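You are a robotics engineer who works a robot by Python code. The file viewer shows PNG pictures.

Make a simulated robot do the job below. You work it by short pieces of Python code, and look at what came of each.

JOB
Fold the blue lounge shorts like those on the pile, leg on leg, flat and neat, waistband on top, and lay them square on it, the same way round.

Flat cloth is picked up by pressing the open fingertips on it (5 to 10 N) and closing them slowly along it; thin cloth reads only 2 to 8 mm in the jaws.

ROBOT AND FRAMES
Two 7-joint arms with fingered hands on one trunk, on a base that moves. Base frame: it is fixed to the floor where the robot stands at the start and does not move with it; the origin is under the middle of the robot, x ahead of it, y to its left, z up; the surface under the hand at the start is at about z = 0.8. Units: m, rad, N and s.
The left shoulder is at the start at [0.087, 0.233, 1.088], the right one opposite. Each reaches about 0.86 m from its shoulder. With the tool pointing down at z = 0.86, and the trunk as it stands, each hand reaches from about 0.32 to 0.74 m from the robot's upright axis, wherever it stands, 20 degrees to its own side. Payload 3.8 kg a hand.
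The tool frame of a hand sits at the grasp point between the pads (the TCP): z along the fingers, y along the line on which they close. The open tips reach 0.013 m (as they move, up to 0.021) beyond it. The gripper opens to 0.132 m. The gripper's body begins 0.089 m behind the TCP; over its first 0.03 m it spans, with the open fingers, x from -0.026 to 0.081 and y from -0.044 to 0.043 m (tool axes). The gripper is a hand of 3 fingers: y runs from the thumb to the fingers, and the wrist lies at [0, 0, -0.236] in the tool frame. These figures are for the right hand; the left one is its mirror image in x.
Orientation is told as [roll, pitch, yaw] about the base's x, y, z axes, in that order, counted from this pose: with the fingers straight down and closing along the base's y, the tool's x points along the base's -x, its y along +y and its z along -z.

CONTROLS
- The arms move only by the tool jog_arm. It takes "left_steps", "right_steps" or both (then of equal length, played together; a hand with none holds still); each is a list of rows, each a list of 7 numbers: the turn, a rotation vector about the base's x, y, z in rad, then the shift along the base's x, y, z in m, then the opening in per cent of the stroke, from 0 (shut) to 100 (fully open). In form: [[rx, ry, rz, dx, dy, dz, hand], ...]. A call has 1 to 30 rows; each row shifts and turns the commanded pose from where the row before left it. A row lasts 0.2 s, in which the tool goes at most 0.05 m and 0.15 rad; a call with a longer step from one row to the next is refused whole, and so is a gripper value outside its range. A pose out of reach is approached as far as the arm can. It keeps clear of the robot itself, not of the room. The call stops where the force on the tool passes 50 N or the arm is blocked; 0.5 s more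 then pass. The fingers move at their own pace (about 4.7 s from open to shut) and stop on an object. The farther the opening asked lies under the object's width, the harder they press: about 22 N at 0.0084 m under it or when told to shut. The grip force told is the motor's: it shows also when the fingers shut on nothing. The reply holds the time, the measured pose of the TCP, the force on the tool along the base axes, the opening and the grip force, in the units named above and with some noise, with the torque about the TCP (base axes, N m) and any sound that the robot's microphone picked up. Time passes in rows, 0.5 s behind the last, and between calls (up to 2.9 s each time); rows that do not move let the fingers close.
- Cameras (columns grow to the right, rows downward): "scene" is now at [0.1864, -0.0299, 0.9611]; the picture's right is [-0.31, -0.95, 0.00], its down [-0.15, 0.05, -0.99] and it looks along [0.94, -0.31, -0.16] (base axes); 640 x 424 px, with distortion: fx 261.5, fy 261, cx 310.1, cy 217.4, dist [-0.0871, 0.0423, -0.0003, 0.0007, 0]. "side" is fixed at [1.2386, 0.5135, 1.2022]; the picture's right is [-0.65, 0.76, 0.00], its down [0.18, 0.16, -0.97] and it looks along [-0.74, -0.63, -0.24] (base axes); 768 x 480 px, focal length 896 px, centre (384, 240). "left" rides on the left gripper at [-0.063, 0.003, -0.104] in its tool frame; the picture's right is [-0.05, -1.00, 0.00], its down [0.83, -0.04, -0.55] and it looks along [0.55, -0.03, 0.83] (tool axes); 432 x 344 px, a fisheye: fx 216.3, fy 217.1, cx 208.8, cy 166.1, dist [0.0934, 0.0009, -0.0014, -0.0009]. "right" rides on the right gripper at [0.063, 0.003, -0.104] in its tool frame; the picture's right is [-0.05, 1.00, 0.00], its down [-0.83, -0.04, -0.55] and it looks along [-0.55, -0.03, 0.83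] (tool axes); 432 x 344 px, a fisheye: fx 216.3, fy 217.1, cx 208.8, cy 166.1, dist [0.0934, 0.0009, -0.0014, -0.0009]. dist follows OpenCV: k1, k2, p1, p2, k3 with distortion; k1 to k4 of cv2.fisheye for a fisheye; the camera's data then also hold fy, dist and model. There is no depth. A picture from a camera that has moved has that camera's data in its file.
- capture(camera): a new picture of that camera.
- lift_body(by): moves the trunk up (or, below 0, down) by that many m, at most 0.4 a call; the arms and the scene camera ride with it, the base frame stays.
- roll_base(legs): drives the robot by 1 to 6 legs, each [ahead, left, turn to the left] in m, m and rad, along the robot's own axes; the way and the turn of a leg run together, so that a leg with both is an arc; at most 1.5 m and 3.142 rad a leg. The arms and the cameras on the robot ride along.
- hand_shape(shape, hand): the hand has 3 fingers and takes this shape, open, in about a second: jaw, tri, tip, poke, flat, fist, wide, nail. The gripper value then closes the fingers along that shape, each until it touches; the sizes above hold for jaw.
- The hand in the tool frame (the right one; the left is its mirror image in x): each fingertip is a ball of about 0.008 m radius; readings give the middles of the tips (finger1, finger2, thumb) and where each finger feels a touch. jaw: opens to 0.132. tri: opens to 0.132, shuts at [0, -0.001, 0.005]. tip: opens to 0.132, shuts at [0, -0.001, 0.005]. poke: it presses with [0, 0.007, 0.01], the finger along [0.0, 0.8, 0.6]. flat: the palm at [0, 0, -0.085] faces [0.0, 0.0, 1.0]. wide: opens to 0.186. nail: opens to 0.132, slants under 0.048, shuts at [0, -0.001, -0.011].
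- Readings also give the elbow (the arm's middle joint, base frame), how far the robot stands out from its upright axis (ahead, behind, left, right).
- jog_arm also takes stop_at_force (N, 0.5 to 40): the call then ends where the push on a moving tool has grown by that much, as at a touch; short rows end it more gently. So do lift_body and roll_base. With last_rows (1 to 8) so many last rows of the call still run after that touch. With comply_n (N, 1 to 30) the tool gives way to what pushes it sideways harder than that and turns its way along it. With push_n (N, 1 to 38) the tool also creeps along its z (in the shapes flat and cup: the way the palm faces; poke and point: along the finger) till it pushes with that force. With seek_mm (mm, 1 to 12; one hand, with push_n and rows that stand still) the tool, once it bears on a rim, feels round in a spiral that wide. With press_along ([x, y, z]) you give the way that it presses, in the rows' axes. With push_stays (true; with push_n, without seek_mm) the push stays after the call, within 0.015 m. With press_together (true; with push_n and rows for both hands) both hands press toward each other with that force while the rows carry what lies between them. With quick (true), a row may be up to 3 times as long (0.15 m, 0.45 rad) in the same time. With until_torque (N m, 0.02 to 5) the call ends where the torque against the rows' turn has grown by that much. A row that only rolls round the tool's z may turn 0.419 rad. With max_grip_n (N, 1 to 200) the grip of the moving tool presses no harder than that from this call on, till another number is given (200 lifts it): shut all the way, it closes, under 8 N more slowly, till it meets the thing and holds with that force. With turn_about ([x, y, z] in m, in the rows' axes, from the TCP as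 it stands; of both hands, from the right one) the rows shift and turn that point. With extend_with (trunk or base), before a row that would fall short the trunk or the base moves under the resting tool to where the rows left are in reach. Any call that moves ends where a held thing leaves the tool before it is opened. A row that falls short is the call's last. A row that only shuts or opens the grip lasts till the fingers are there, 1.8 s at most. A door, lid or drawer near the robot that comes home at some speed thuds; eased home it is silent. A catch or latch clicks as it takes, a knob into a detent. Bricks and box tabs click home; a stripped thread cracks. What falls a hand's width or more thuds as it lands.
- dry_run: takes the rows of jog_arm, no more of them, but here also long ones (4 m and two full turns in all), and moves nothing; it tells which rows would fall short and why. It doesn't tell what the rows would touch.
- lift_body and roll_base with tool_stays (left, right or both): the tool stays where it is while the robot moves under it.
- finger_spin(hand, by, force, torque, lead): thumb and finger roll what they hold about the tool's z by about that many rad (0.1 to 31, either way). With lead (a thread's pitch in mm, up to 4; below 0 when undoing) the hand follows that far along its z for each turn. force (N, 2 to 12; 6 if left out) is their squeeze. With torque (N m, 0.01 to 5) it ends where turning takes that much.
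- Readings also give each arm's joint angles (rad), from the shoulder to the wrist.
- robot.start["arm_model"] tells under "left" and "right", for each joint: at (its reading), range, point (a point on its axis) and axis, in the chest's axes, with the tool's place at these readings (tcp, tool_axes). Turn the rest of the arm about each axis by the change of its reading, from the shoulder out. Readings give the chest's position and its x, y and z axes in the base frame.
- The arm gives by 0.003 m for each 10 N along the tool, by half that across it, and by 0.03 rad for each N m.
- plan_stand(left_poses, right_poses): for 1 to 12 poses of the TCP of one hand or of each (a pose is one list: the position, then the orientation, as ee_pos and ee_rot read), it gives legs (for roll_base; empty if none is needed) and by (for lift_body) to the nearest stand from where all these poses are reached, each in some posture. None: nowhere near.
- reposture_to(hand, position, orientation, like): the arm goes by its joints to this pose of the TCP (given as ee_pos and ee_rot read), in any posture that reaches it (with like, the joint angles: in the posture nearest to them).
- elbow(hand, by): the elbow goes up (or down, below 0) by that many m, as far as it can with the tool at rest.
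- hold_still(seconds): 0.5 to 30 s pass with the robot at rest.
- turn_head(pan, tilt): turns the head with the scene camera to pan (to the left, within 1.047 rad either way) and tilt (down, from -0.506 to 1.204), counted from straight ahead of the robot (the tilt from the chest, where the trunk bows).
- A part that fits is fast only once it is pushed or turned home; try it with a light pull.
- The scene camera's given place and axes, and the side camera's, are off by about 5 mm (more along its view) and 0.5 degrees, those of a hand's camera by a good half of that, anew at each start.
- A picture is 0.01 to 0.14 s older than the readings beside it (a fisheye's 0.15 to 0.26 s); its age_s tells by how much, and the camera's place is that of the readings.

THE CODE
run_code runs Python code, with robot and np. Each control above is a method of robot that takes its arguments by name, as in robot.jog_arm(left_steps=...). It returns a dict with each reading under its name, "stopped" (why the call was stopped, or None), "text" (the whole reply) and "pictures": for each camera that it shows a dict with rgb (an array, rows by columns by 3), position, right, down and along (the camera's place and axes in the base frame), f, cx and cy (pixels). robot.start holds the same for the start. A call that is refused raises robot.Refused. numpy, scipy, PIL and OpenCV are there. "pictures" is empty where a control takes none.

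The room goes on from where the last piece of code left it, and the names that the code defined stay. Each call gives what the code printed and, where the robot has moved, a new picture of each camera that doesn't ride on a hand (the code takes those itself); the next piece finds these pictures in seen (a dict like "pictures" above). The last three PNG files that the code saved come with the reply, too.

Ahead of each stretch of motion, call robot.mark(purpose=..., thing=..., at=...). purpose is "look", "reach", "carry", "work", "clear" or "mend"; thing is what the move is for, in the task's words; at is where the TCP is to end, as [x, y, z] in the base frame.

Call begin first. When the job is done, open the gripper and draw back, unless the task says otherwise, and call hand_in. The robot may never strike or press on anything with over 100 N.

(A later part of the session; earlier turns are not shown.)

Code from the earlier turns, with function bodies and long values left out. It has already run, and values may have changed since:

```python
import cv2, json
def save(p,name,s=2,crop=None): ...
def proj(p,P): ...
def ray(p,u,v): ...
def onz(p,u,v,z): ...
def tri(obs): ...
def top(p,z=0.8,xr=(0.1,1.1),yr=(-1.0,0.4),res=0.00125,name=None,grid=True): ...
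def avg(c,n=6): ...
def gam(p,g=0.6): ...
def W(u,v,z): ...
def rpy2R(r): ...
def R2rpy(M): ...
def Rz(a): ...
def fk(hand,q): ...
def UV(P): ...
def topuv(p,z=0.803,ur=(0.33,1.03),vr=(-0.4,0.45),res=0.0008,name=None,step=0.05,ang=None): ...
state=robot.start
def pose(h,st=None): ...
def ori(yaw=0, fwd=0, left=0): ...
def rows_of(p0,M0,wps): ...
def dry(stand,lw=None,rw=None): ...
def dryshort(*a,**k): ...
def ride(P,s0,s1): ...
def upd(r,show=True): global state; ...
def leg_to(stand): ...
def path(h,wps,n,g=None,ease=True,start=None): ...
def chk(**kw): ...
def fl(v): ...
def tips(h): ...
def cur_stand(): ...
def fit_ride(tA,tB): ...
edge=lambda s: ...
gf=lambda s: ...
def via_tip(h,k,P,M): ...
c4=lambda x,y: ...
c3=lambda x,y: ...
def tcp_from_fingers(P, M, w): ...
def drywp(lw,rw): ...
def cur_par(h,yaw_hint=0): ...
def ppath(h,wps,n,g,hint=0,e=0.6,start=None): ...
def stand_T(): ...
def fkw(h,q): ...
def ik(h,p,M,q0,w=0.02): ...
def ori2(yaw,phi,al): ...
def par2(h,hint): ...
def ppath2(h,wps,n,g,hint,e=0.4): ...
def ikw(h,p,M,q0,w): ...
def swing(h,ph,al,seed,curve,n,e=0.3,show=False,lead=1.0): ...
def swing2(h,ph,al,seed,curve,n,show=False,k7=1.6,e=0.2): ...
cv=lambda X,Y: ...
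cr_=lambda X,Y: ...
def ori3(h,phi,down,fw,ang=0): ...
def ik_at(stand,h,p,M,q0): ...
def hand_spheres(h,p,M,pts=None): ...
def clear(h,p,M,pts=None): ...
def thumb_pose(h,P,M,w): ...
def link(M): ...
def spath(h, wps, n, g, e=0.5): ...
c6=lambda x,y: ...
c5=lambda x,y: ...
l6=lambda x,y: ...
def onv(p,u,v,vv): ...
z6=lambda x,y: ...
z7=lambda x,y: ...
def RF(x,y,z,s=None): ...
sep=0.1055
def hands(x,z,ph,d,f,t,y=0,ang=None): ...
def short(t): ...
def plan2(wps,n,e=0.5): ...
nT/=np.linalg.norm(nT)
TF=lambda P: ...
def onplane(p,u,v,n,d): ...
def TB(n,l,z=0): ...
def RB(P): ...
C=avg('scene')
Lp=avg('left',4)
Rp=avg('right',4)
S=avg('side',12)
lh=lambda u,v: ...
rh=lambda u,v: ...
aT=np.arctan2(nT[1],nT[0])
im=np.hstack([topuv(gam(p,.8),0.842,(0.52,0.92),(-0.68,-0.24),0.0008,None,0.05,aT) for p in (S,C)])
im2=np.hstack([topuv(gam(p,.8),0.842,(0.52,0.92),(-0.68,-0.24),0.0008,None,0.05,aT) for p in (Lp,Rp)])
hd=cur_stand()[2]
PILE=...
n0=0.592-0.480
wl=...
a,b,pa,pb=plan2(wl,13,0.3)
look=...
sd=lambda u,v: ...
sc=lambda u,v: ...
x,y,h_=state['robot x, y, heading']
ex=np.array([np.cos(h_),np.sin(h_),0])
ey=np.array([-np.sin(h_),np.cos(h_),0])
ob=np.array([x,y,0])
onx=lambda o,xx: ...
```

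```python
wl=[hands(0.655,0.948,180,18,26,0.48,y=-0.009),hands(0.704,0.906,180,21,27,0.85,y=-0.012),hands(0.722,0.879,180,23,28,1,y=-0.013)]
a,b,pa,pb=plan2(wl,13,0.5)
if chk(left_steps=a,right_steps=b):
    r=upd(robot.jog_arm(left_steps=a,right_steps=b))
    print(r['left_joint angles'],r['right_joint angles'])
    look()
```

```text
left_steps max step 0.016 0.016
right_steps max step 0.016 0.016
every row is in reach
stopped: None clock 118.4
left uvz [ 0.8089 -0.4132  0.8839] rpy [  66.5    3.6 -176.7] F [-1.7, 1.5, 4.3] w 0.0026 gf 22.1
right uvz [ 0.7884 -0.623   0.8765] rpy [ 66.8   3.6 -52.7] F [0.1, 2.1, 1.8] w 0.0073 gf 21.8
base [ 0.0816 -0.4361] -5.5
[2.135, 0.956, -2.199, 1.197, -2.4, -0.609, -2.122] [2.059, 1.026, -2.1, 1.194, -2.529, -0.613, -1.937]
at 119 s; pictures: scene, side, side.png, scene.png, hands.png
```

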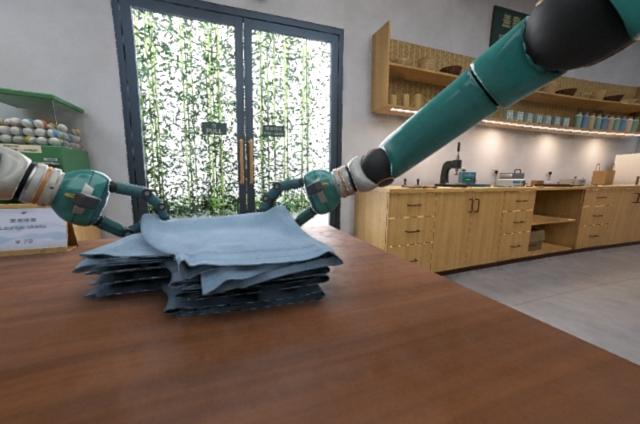

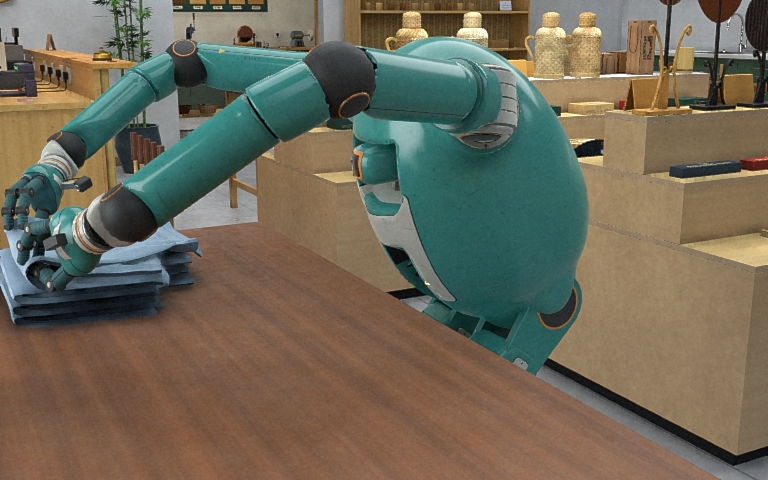

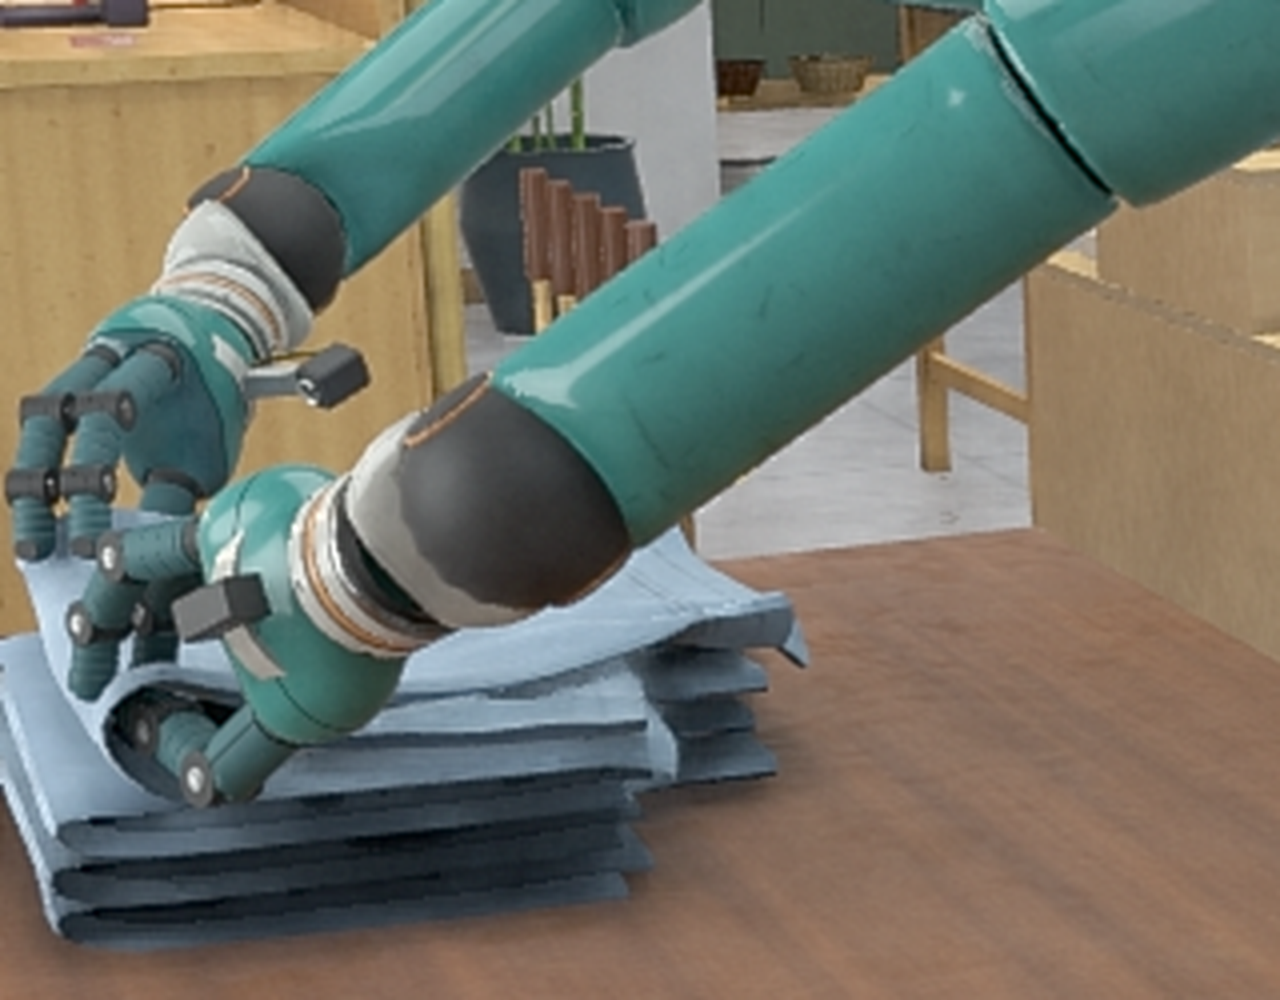

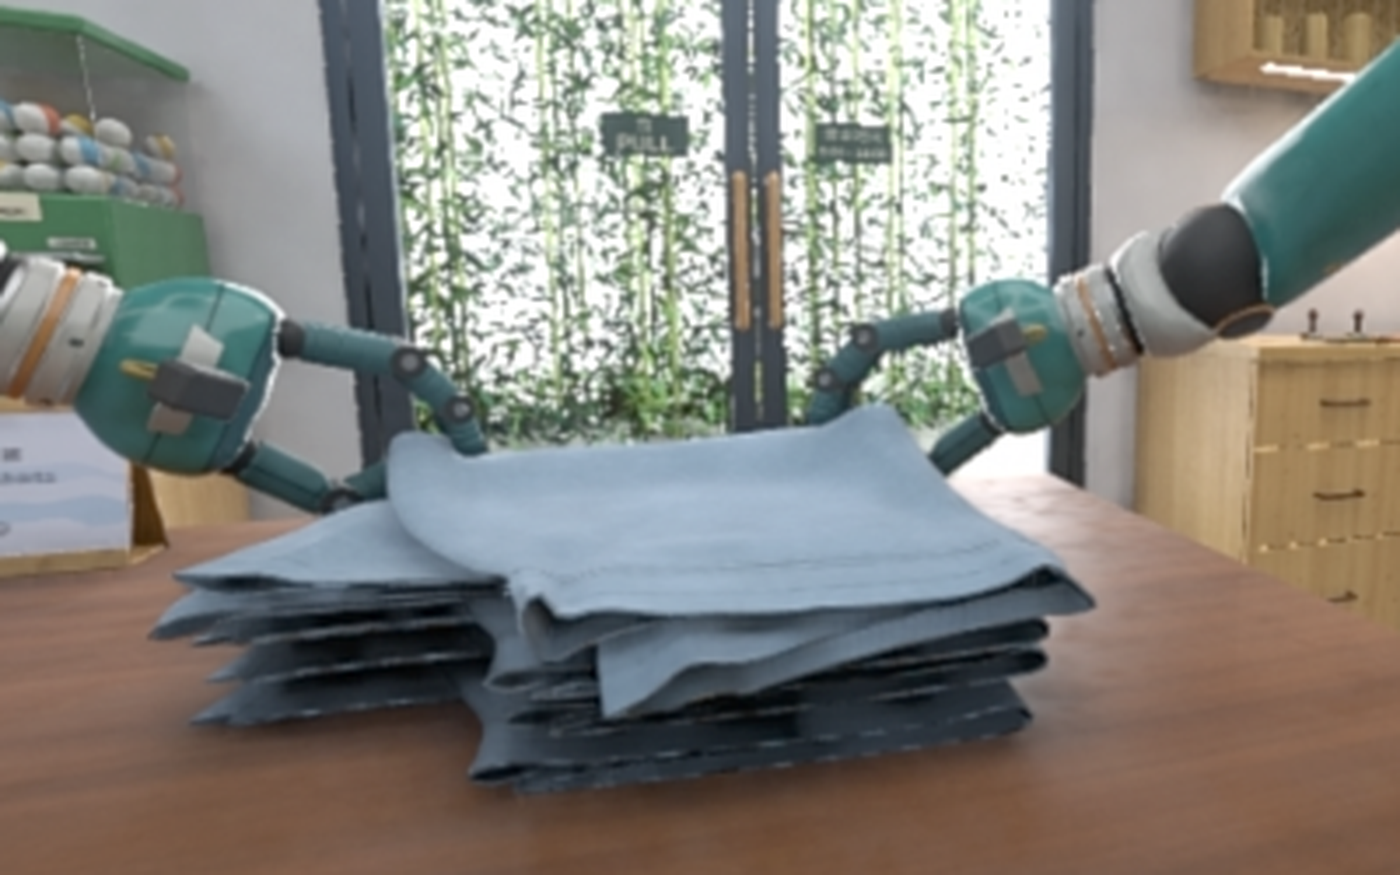

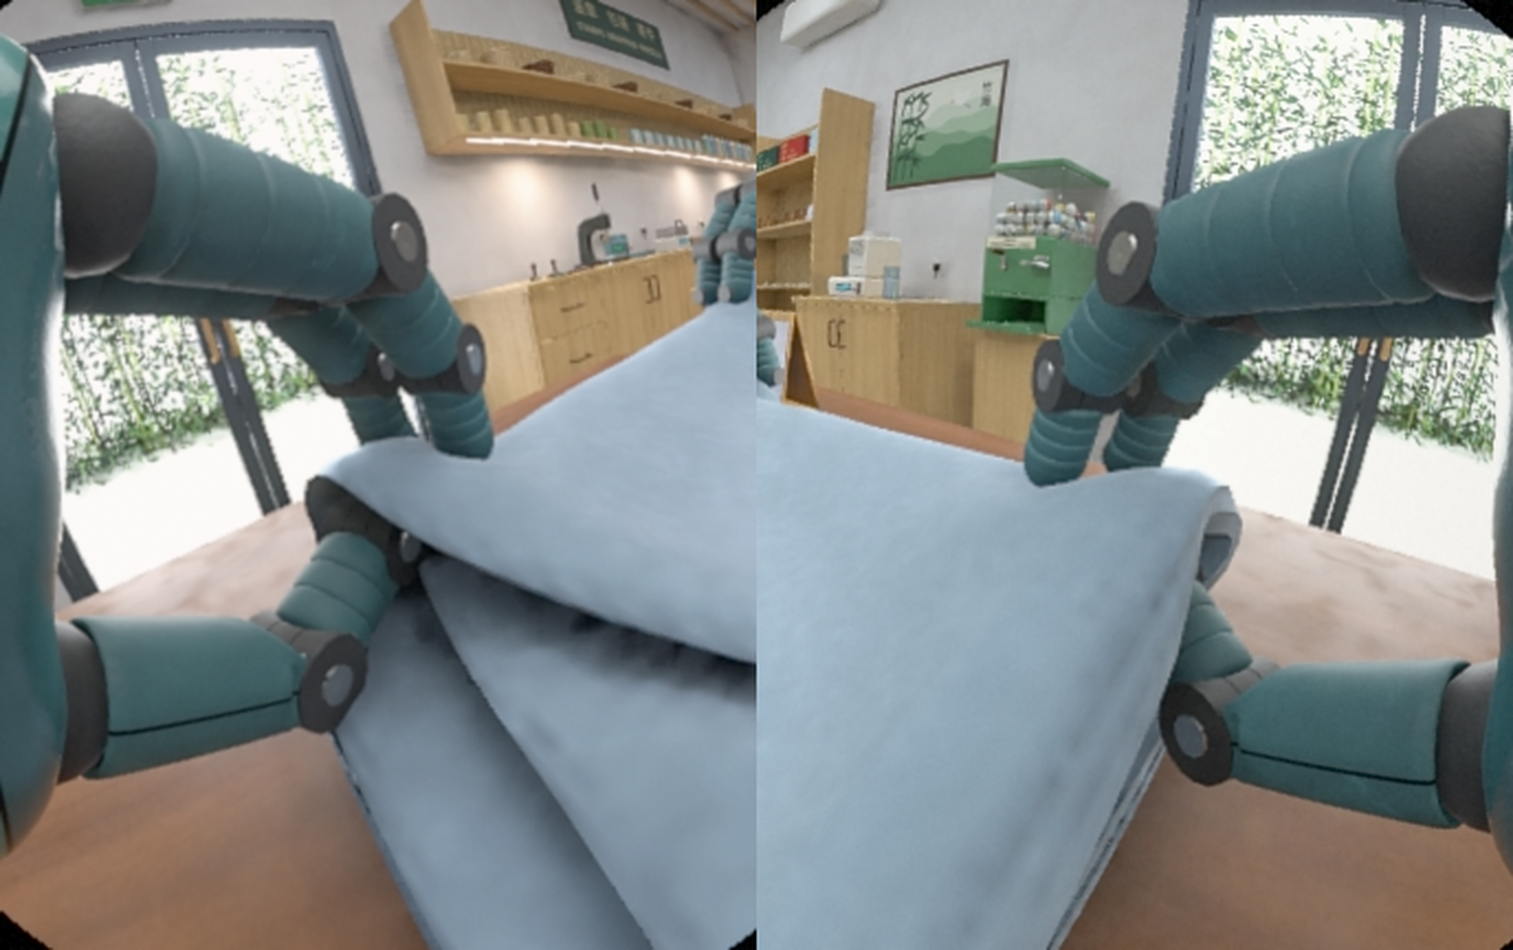

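```python
S=avg('side',16);C=avg('scene',16)
for name,obs in [('outer waist L',[sd(790,597),sc(525,598)]),('outer waist L tip',[sd(780,640),sc(545,660)]),('inner waist L',[sd(808,665),sc(605,715)]),('waist R',[sd(678,530),sc(1058,560)]),('waist R2',[sd(690,545),sc(1095,605)]),('inner hem',[sd(645,722),sc(175,575)]),('outer hem',[sd(675,785),sc(150,637)])]:
    X,e=tri(obs);print(name,RB(X),e)
print(PILE)
save(gam(S,.7),'side.png',6.5,crop=(0,200,220,335));save(gam(C,.7),'scene.png',5,crop=(65,195,355,325))
def toprf(p,z,xr=(0.43,0.80),yr=(-0.22,0.22),res=0.0007,step=0.05):
    xs=np.arange(xr[1],xr[0],-res);ys=np.arange(yr[1],yr[0],-res)
    X,Y=np.meshgrid(xs,ys,indexing='ij');x,y,h_=state['robot x, y, heading']
    P=X[...,None]*np.array([np.cos(h_),np.sin(h_),0])+Y[...,None]*np.array([-np.sin(h_),np.cos(h_),0])+np.array([x,y,z])
    uv=proj(p,P).astype(np.float32);im=cv2.remap(p['rgb'],uv[...,0],uv[...,1],cv2.INTER_CUBIC);ov=im.copy()
    for v in np.arange(np.ceil(xr[0]/step)*step,xr[1],step):
        r_=int(round((xr[1]-v)/res));cv2.line(ov,(0,r_),(im.shape[1],r_),(255,255,0),1);[cv2.putText(q,'%.2f'%v,(2,r_-2),0,0.4,(255,255,255),1) for q in (im,ov)]
    for v in np.arange(np.ceil(yr[0]/step)*step,yr[1],step):
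        c=int(round((yr[1]-v)/res));cv2.line(ov,(c,0),(c,im.shape[0]),(255,255,0),1);[cv2.putText(q,'%.2f'%v,(c+2,12),0,0.4,(255,255,255),1) for q in (im,ov)]
    pts=np.array([[(yr[1]-PILE[k][1])/res,(xr[1]-PILE[k][0])/res] for k in ('wL','wR','fR','fL','hem')]).round().astype(np.int32)
    cv2.polylines(ov,[pts],False,(255,0,0),1)
    return (0.65*im+0.35*ov).astype(np.uint8)
im=np.hstack([toprf(gam(p,.8),0.848) for p in (S,C)]);im2=np.hstack([toprf(gam(p,.8),0.848) for p in (Lp,Rp)])
save(np.vstack([im,im2]),'top.png',1.1)
```

```text
outer waist L [0.4753 0.0226 0.8685] [array([-0.9, -1.7]), array([-0.8,  2.8])]
outer waist L tip [0.4785 0.0186 0.8487] [array([-0.4, -0.6]), array([-0.3,  1.1])]
inner waist L [0.464  0.0012 0.8336] [array([-0.8, -1.2]), array([-0.7,  2.2])]
waist R [ 0.4791 -0.152   0.8625] [array([-0.9, -2.6]), array([-0.7,  3.7])]
waist R2 [ 0.471  -0.1637  0.8498] [array([-0.4, -1.1]), array([-0.3,  1.6])]
inner hem [0.5623 0.1539 0.8613] [array([-1.1, -1.7]), array([-1. ,  2.2])]
outer hem [0.5555 0.1614 0.8402] [array([-1.6, -2.3]), array([-1.7,  3.2])]
{'wL': array([0.4888, 0.0375, 0.842 ]), 'wR': array([ 0.4865, -0.1527,  0.842 ]), 'hem': array([0.5576, 0.1486, 0.842 ]), 'fL': array([0.7486, 0.1172, 0.842 ]), 'fR': array([ 0.7476, -0.154 ,  0.842 ])}
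at 119 s; pictures: side.png, scene.png, top.png
```

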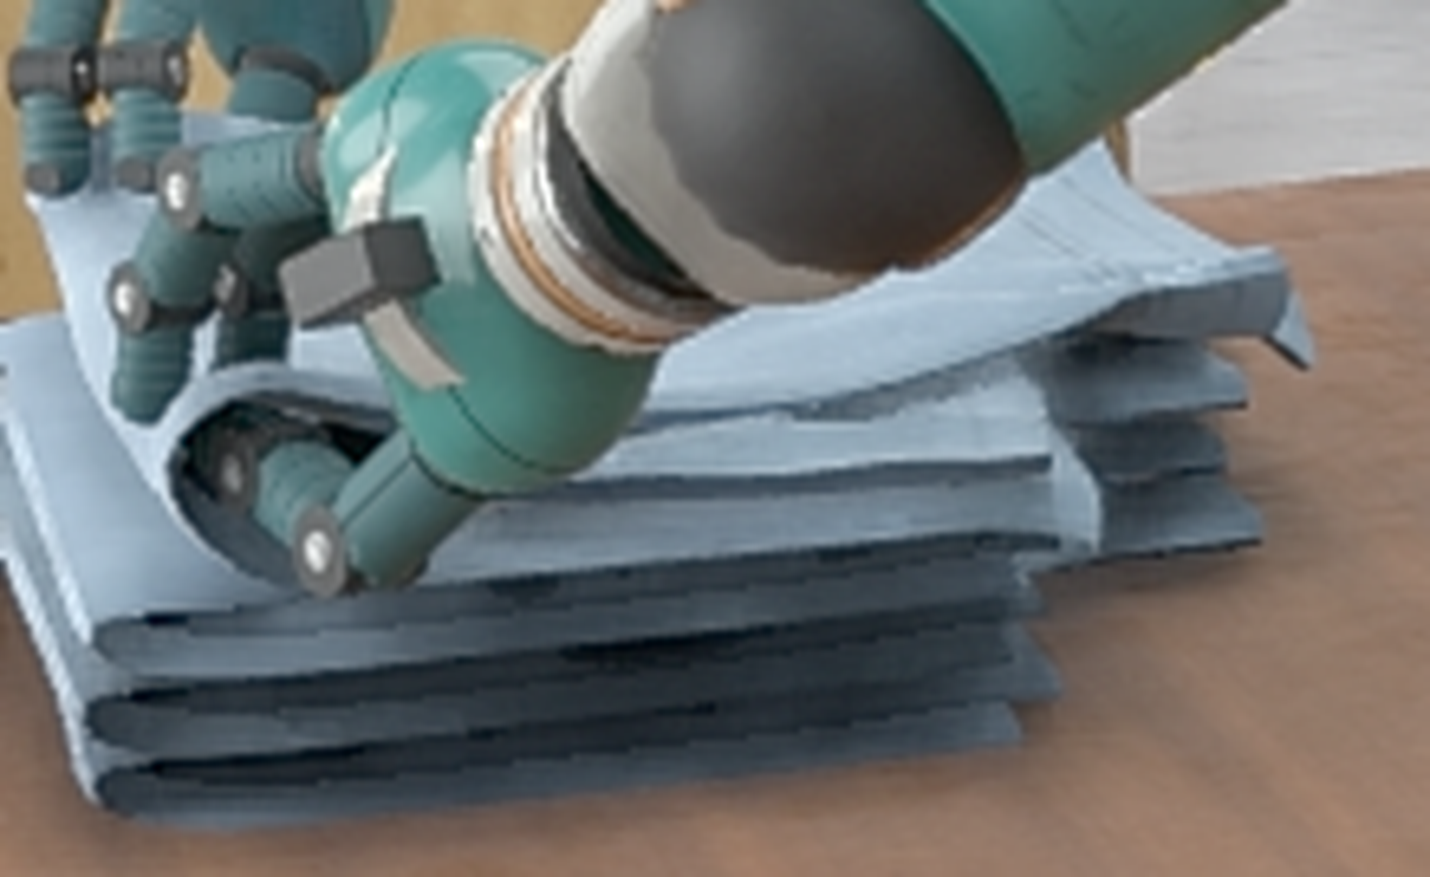

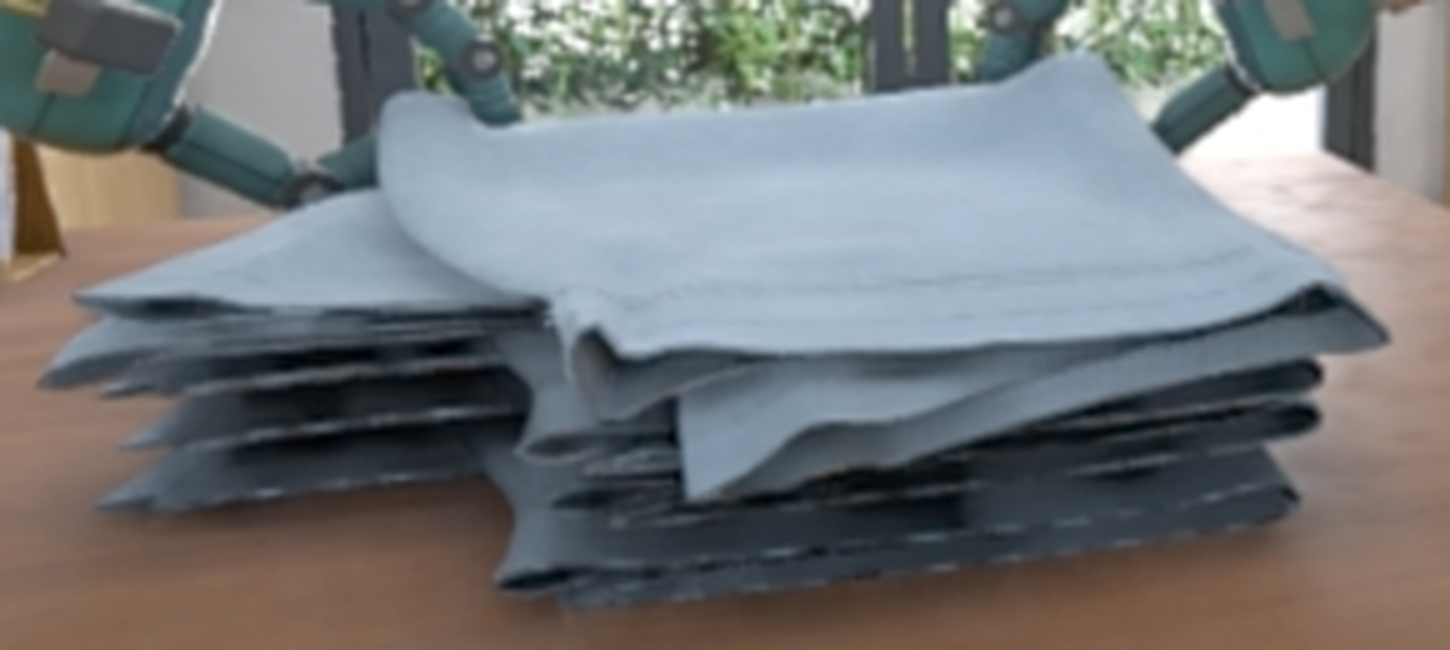

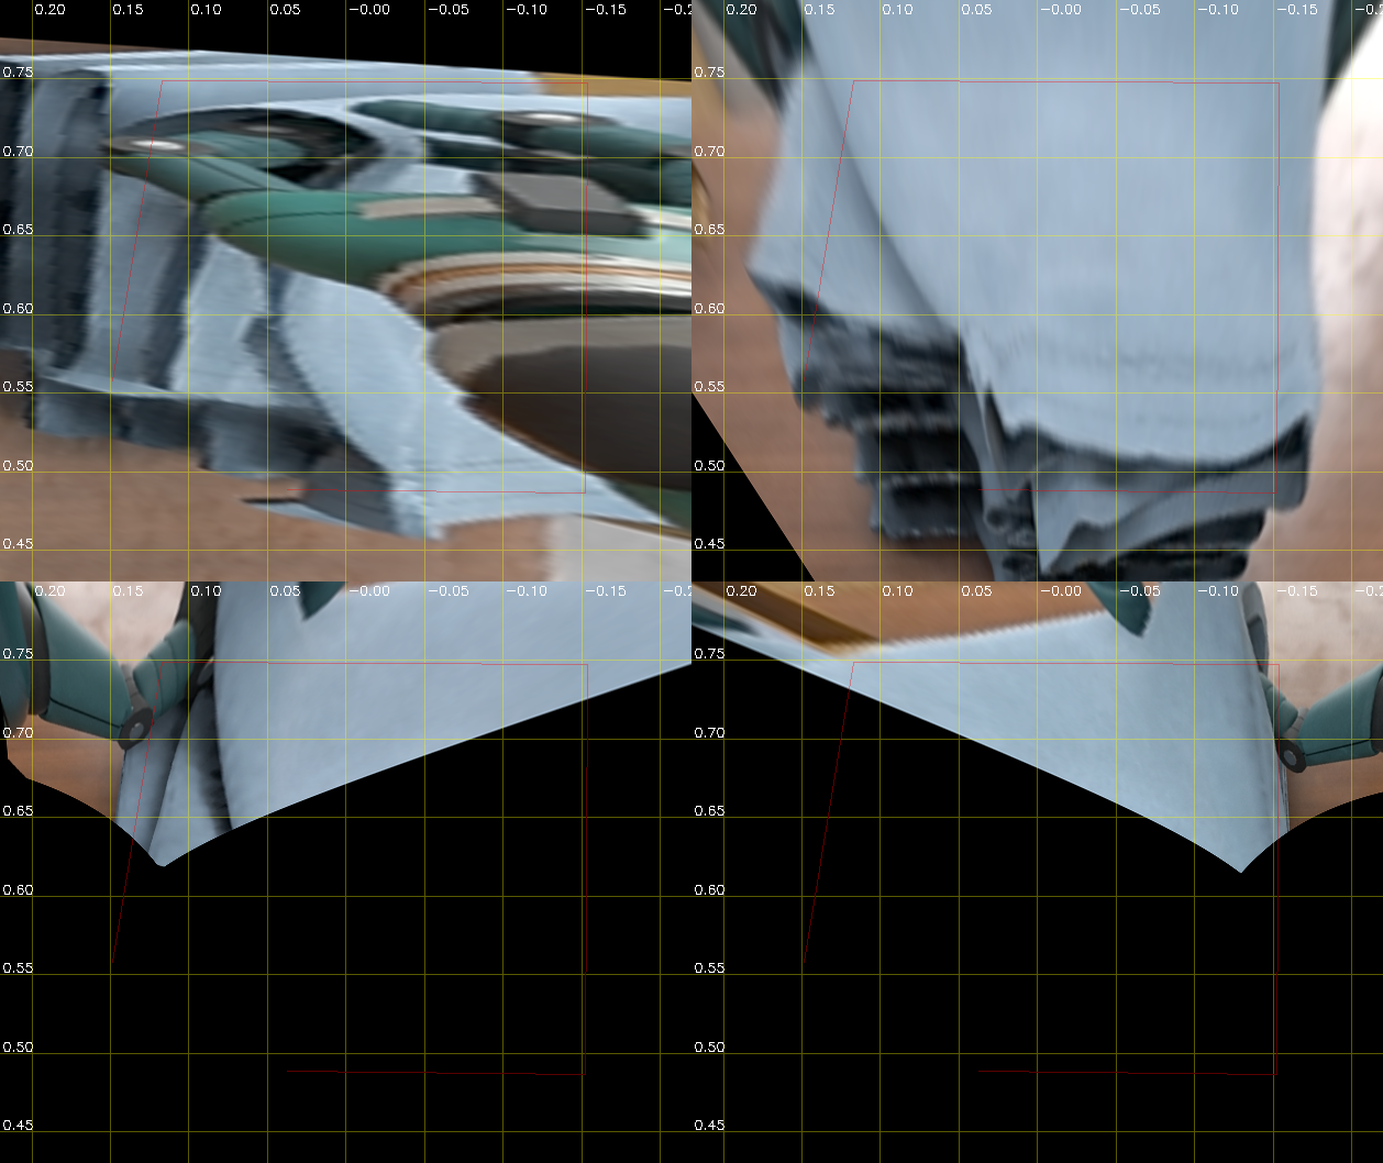

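```python
wl=[hands(0.735,0.883,180,26,28,1,y=-0.013)]
a,b,pa,pb=plan2(wl,3,0.5)
# release: thumb tip keeps its height, then slides out sideways
def release(h,p,M,w0):
    sg=1 if h=='left' else -1
    T0=p+M@np.array([0,-(w0/2+0.009),0.004]);out=[]
    ws=[0.009,0.014,0.019,0.024,0.029,0.034,0.039,0.044,0.046,0.046,0.046,0.046]
    gs=[14,16,20,24,28,32,35,35,35,35,35,35]
    ds=[0,0,0,0.002,0.006,0.013,0.022,0.032,0.043,0.054,0.063,0.068]
    dz=[0,0,0,0,0,-0.001,-0.002,-0.003,-0.003,-0.003,-0.002,0]
    for i,(w,g,d,z) in enumerate(zip(ws,gs,ds,dz)):
        M2=ori3(h,180+4*sg,26+6*min(1,i/6),28,hd)
        P,_=thumb_pose(h,T0+sg*d*ey+[0,0,z],M2,w);out.append((P,M2,g))
    return out
ra=release('left',pa[-1][0],pa[-1][1],0.003);rb=release('right',pb[-1][0],pb[-1][1],0.007)
a2=rows_of(pa[-1][0],pa[-1][1],ra);b2=rows_of(pb[-1][0],pb[-1][1],rb)
print([RB(q[0]) for q in ra[::3]])
if chk(left_steps=list(a)+list(a2),right_steps=list(b)+list(b2)):
    r=upd(robot.jog_arm(left_steps=a,right_steps=b))
    C=avg('scene');S=avg('side')
    save(gam(S,.7),'side.png',6.5,crop=(0,200,220,335));save(gam(C,.7),'scene.png',5,crop=(65,195,355,325))
```

```text
[array([0.7354, 0.0912, 0.8887]), array([0.737 , 0.0892, 0.8951]), array([0.7389, 0.1045, 0.8991]), array([0.7396, 0.1347, 0.901 ])]
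left_steps max step 0.011 0.018
right_steps max step 0.011 0.02
every row is in reach
stopped: None clock 119.7
left uvz [ 0.822  -0.4143  0.8843] rpy [  64.3    3.8 -176.8] F [-0.4, 0.2, 0.1] w 0.003 gf 22.1
right uvz [ 0.8033 -0.6237  0.8806] rpy [ 64.    3.6 -52.8] F [0.0, 1.9, 1.6] w 0.0073 gf 22.2
base [ 0.0816 -0.4361] -5.5
at 120 s; pictures: scene, side, side.png, scene.png
```

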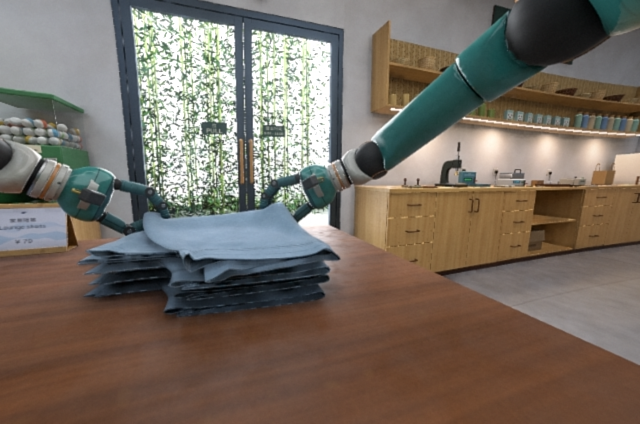

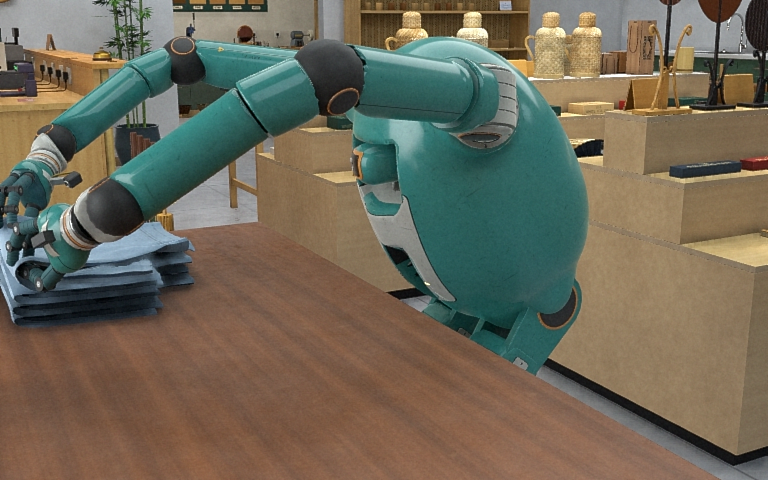

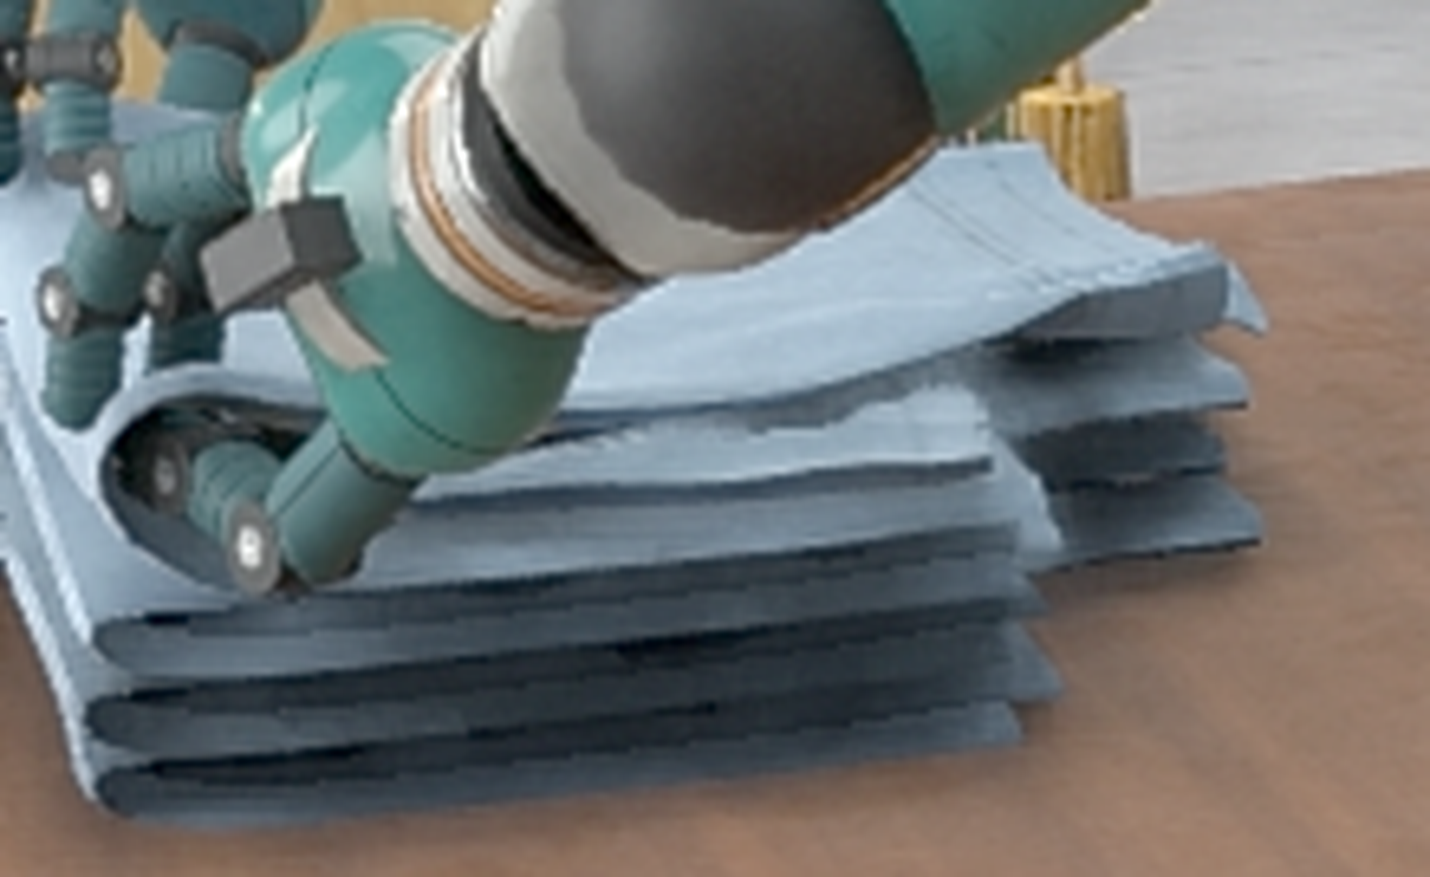

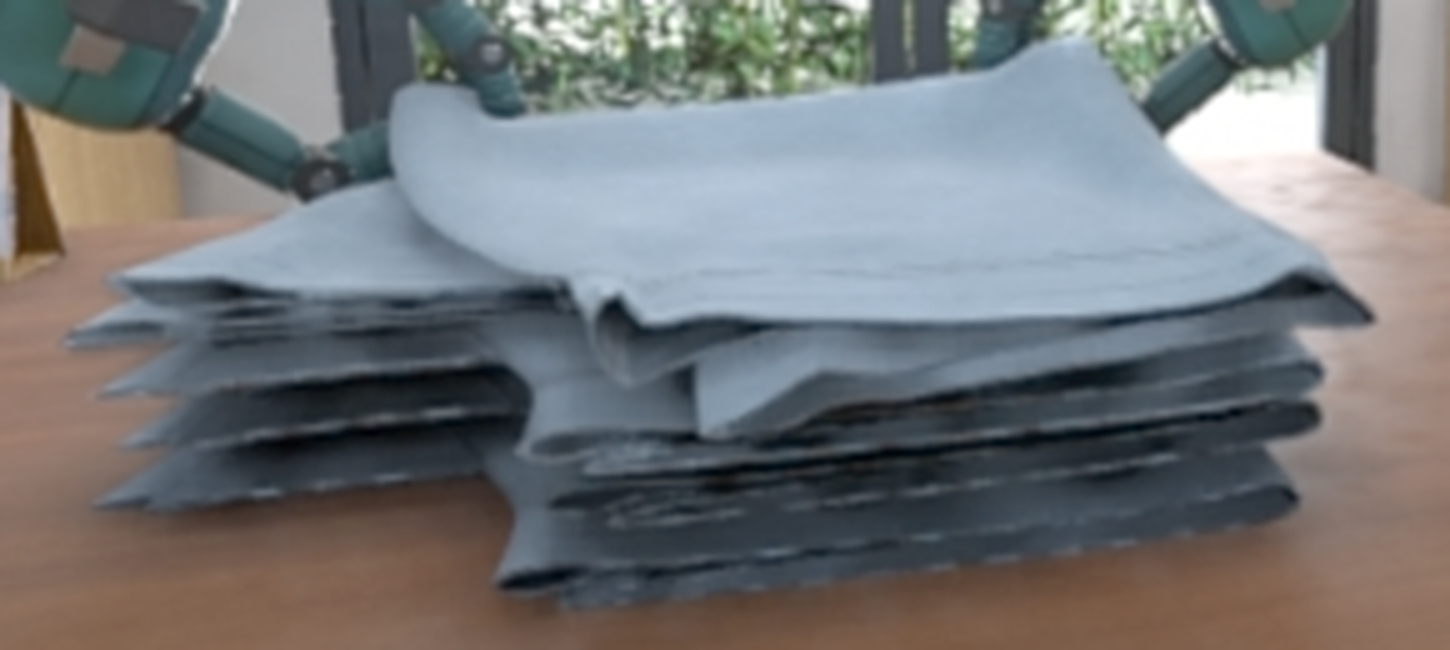

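```python
ra=release('left',*pose('left'),0.003);rb=release('right',*pose('right'),0.007)
a2=rows_of(*pose('left'),ra);b2=rows_of(*pose('right'),rb)
if chk(left_steps=a2,right_steps=b2):
    robot.mark(purpose="clear",thing="folded blue lounge shorts",at=[float(x) for x in rb[-1][0]])
    r=upd(robot.jog_arm(left_steps=a2,right_steps=b2))
    def look(n=10):
        global S,C,Lp,Rp
        S=avg('side',n);C=avg('scene',n);Lp=avg('left',4);Rp=avg('right',4)
        save(gam(S,.7),'side.png',6.5,crop=(0,200,220,335));save(gam(C,.7),'scene.png',5,crop=(65,195,355,325))
        im=np.hstack([np.rot90(gam(Lp,.7)['rgb'],-1),np.rot90(gam(Rp,.7)['rgb'],1)]);save(im,'hands.png',2.2)
    look()
```

```text
left_steps max step 0.011 0.017
right_steps max step 0.011 0.017
every row is in reach
stopped: None clock 122.4
left uvz [ 0.8325 -0.3584  0.9019] rpy [  57.8    3.2 -177.1] F [0.3, -0.1, 0.2] w 0.0462 gf 0.1
right uvz [ 0.8047 -0.6823  0.8954] rpy [ 58.2   3.5 -52.8] F [0.6, 2.6, 1.2] w 0.0442 gf 0.1
base [ 0.0816 -0.4361] -5.5
at 123 s; pictures: scene, side, side.png, scene.png, hands.png
```

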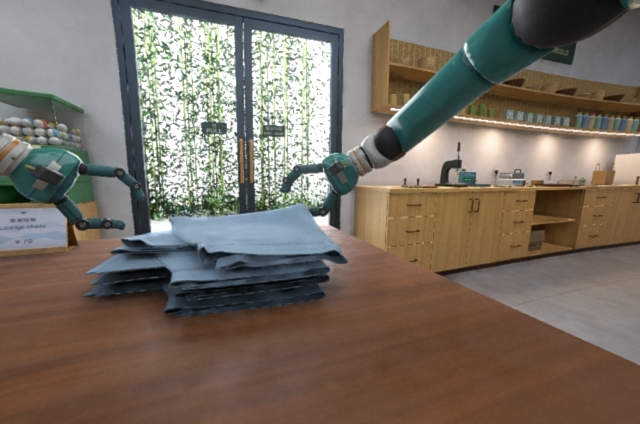

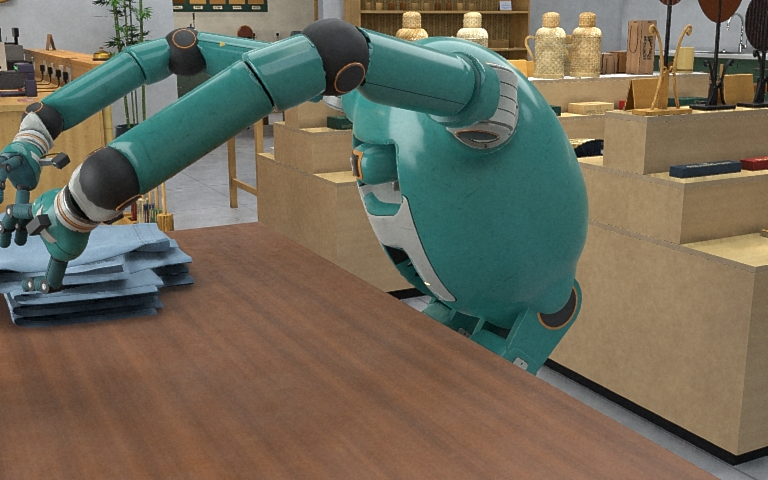

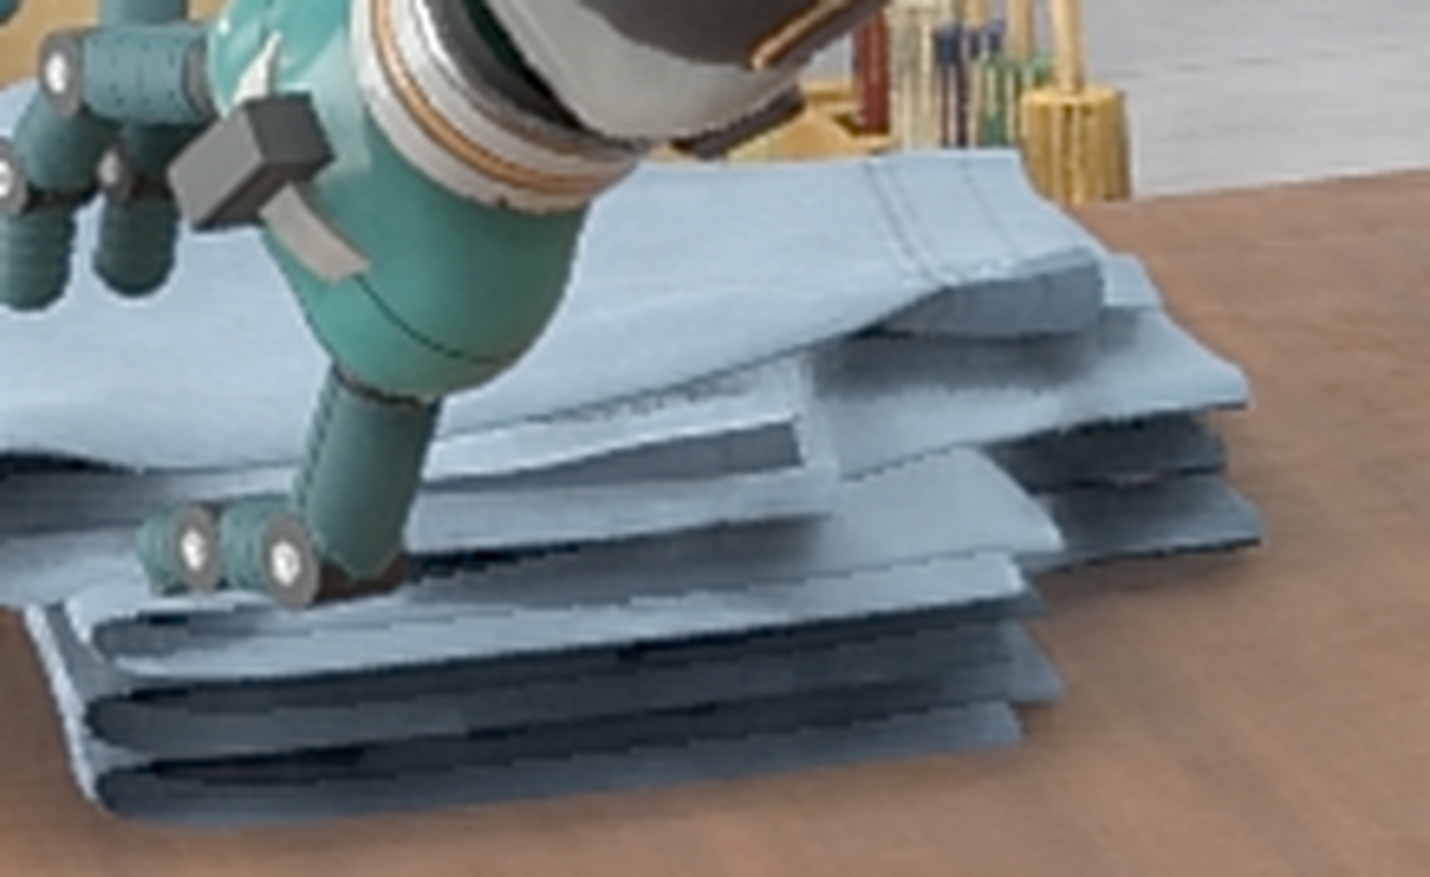

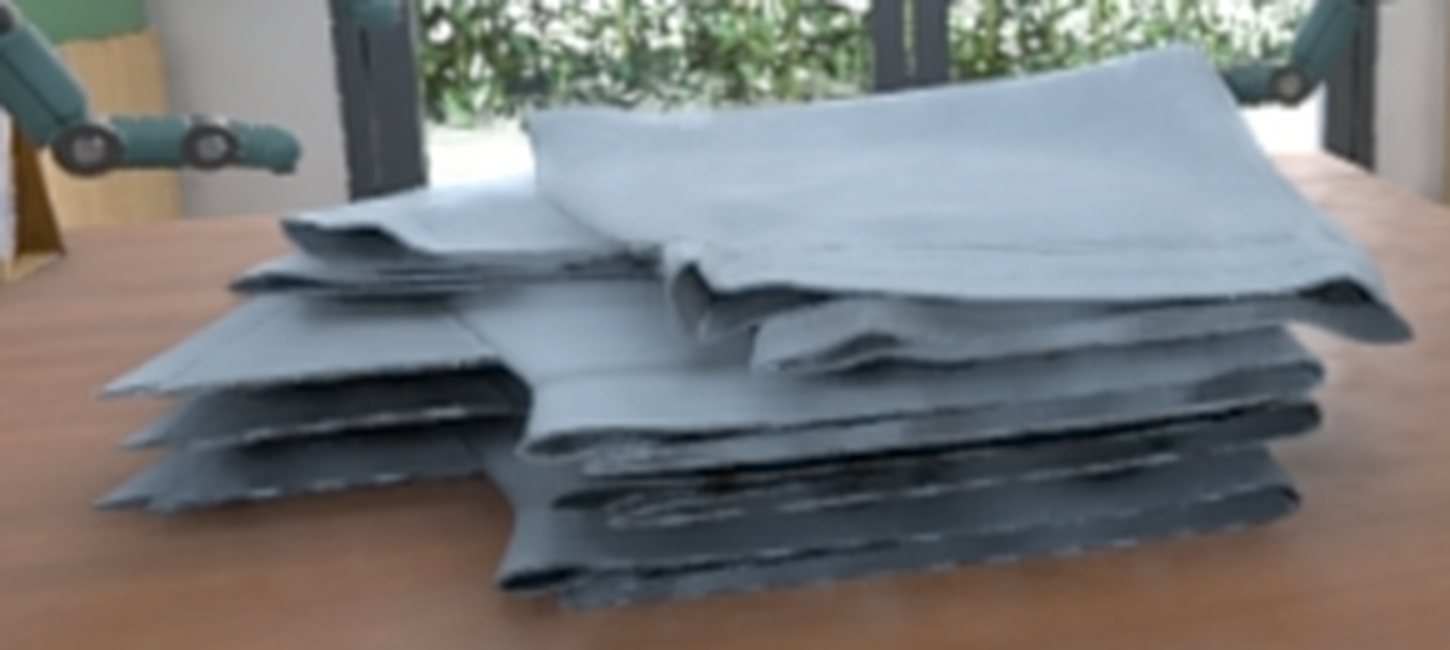

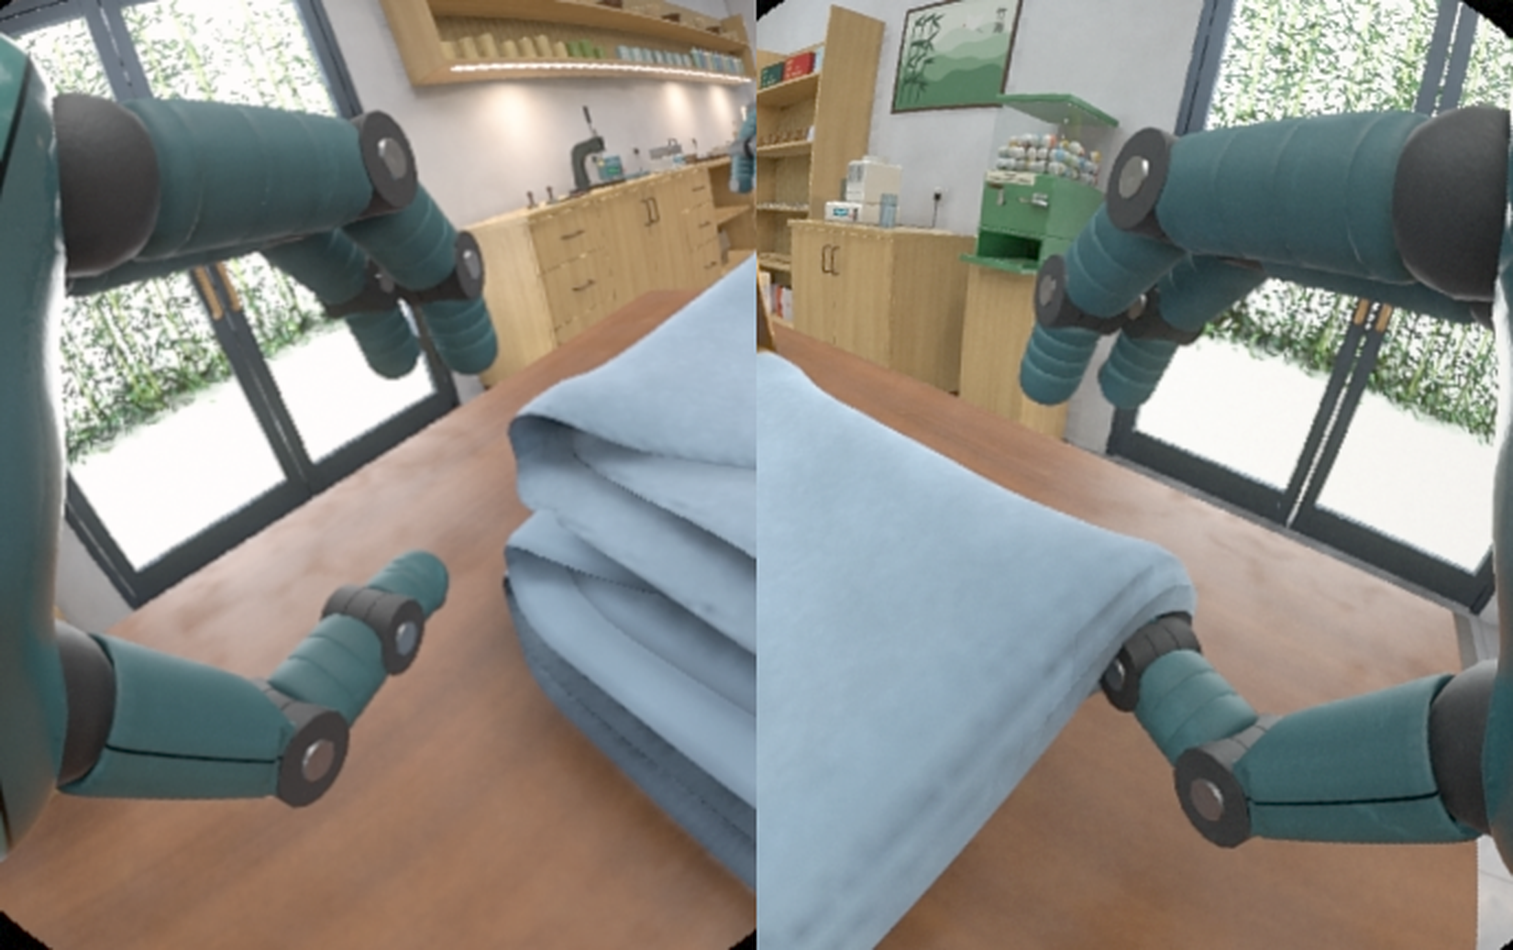

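```python
sd=lambda u,v:(S,u/6.5-.42,200+v/6.5-.42);sc=lambda u,v:(C,65+u/5-.4,195+v/5-.4)
for name,obs in [('outer waist L',[sd(1092,250),sc(688,262)]),('outer waist L tip',[sd(1095,328),sc(705,343)]),('inner waist L',[sd(1160,303),sc(752,368)]),('waist R',[sd(1018,152),sc(1350,280)]),('inner hem',[sd(795,420),sc(283,220)]),('outer hem',[sd(832,512),sc(230,290)]),('fold L top',[sc(530,115),lh(518,415)])]:
    X,e=tri(obs);print(name,RB(X),e)
print('waist R2',RB(onz(*sc(1412,335),0.842)),'fold R',[onx(sc(1195,50),xx) for xx in (0.72,0.735)])
print('fold L bottom',RB(onz(*lh(520,495),0.846)),'pile fold L',RB(onz(*lh(507,545),0.840)))
print(PILE);print([RB(t) for t in tips('right')],[RB(t) for t in tips('left')])
im=np.hstack([toprf(gam(p,.8),0.85,(0.43,0.84),(-0.26,0.22)) for p in (S,C)]);im2=np.hstack([toprf(gam(p,.8),0.85,(0.43,0.84),(-0.26,0.22)) for p in (Lp,Rp)])
save(np.vstack([im,im2]),'top.png',1.1)
```

```text
outer waist L [0.517  0.0029 0.8702] [array([-0.8, -1.8]), array([-0.6,  2.5])]
outer waist L tip [0.5169 0.0003 0.8496] [array([-0.8, -1.5]), array([-0.6,  2.1])]
inner waist L [ 0.4975 -0.0119  0.8499] [array([-0.5, -0.9]), array([-0.4,  1.3])]
waist R [ 0.4982 -0.1643  0.8575] [array([-0.4, -1. ]), array([-0.3,  1.4])]
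inner hem [0.6094 0.1226 0.8678] [array([-0.8, -1.6]), array([-0.6,  1.7])]
outer hem [0.6053 0.1367 0.8496] [array([-0.7, -1.2]), array([-0.6,  1.4])]
fold L top [0.7702 0.0837 0.8753] [array([ 0.2, -0.6]), array([ 1.7, -0.1])]
waist R2 [ 0.4981 -0.1833  0.842 ] fold R [array([ 0.72  , -0.1871,  0.8964]), array([ 0.735 , -0.1915,  0.8946])]
fold L bottom [0.7671 0.0937 0.846 ] pile fold L [0.7556 0.1144 0.84  ]
{'wL': array([0.4888, 0.0375, 0.842 ]), 'wR': array([ 0.4865, -0.1527,  0.842 ]), 'hem': array([0.5576, 0.1486, 0.842 ]), 'fL': array([0.7486, 0.1172, 0.842 ]), 'fR': array([ 0.7476, -0.154 ,  0.842 ])}
[array([ 0.7454, -0.1526,  0.9191]), array([ 0.7648, -0.1652,  0.9179]), array([ 0.7356, -0.1862,  0.865 ])] [array([0.7367, 0.1248, 0.9251]), array([0.7589, 0.1348, 0.9259]), array([0.7353, 0.1624, 0.8731])]
at 123 s; pictures: top.png
```

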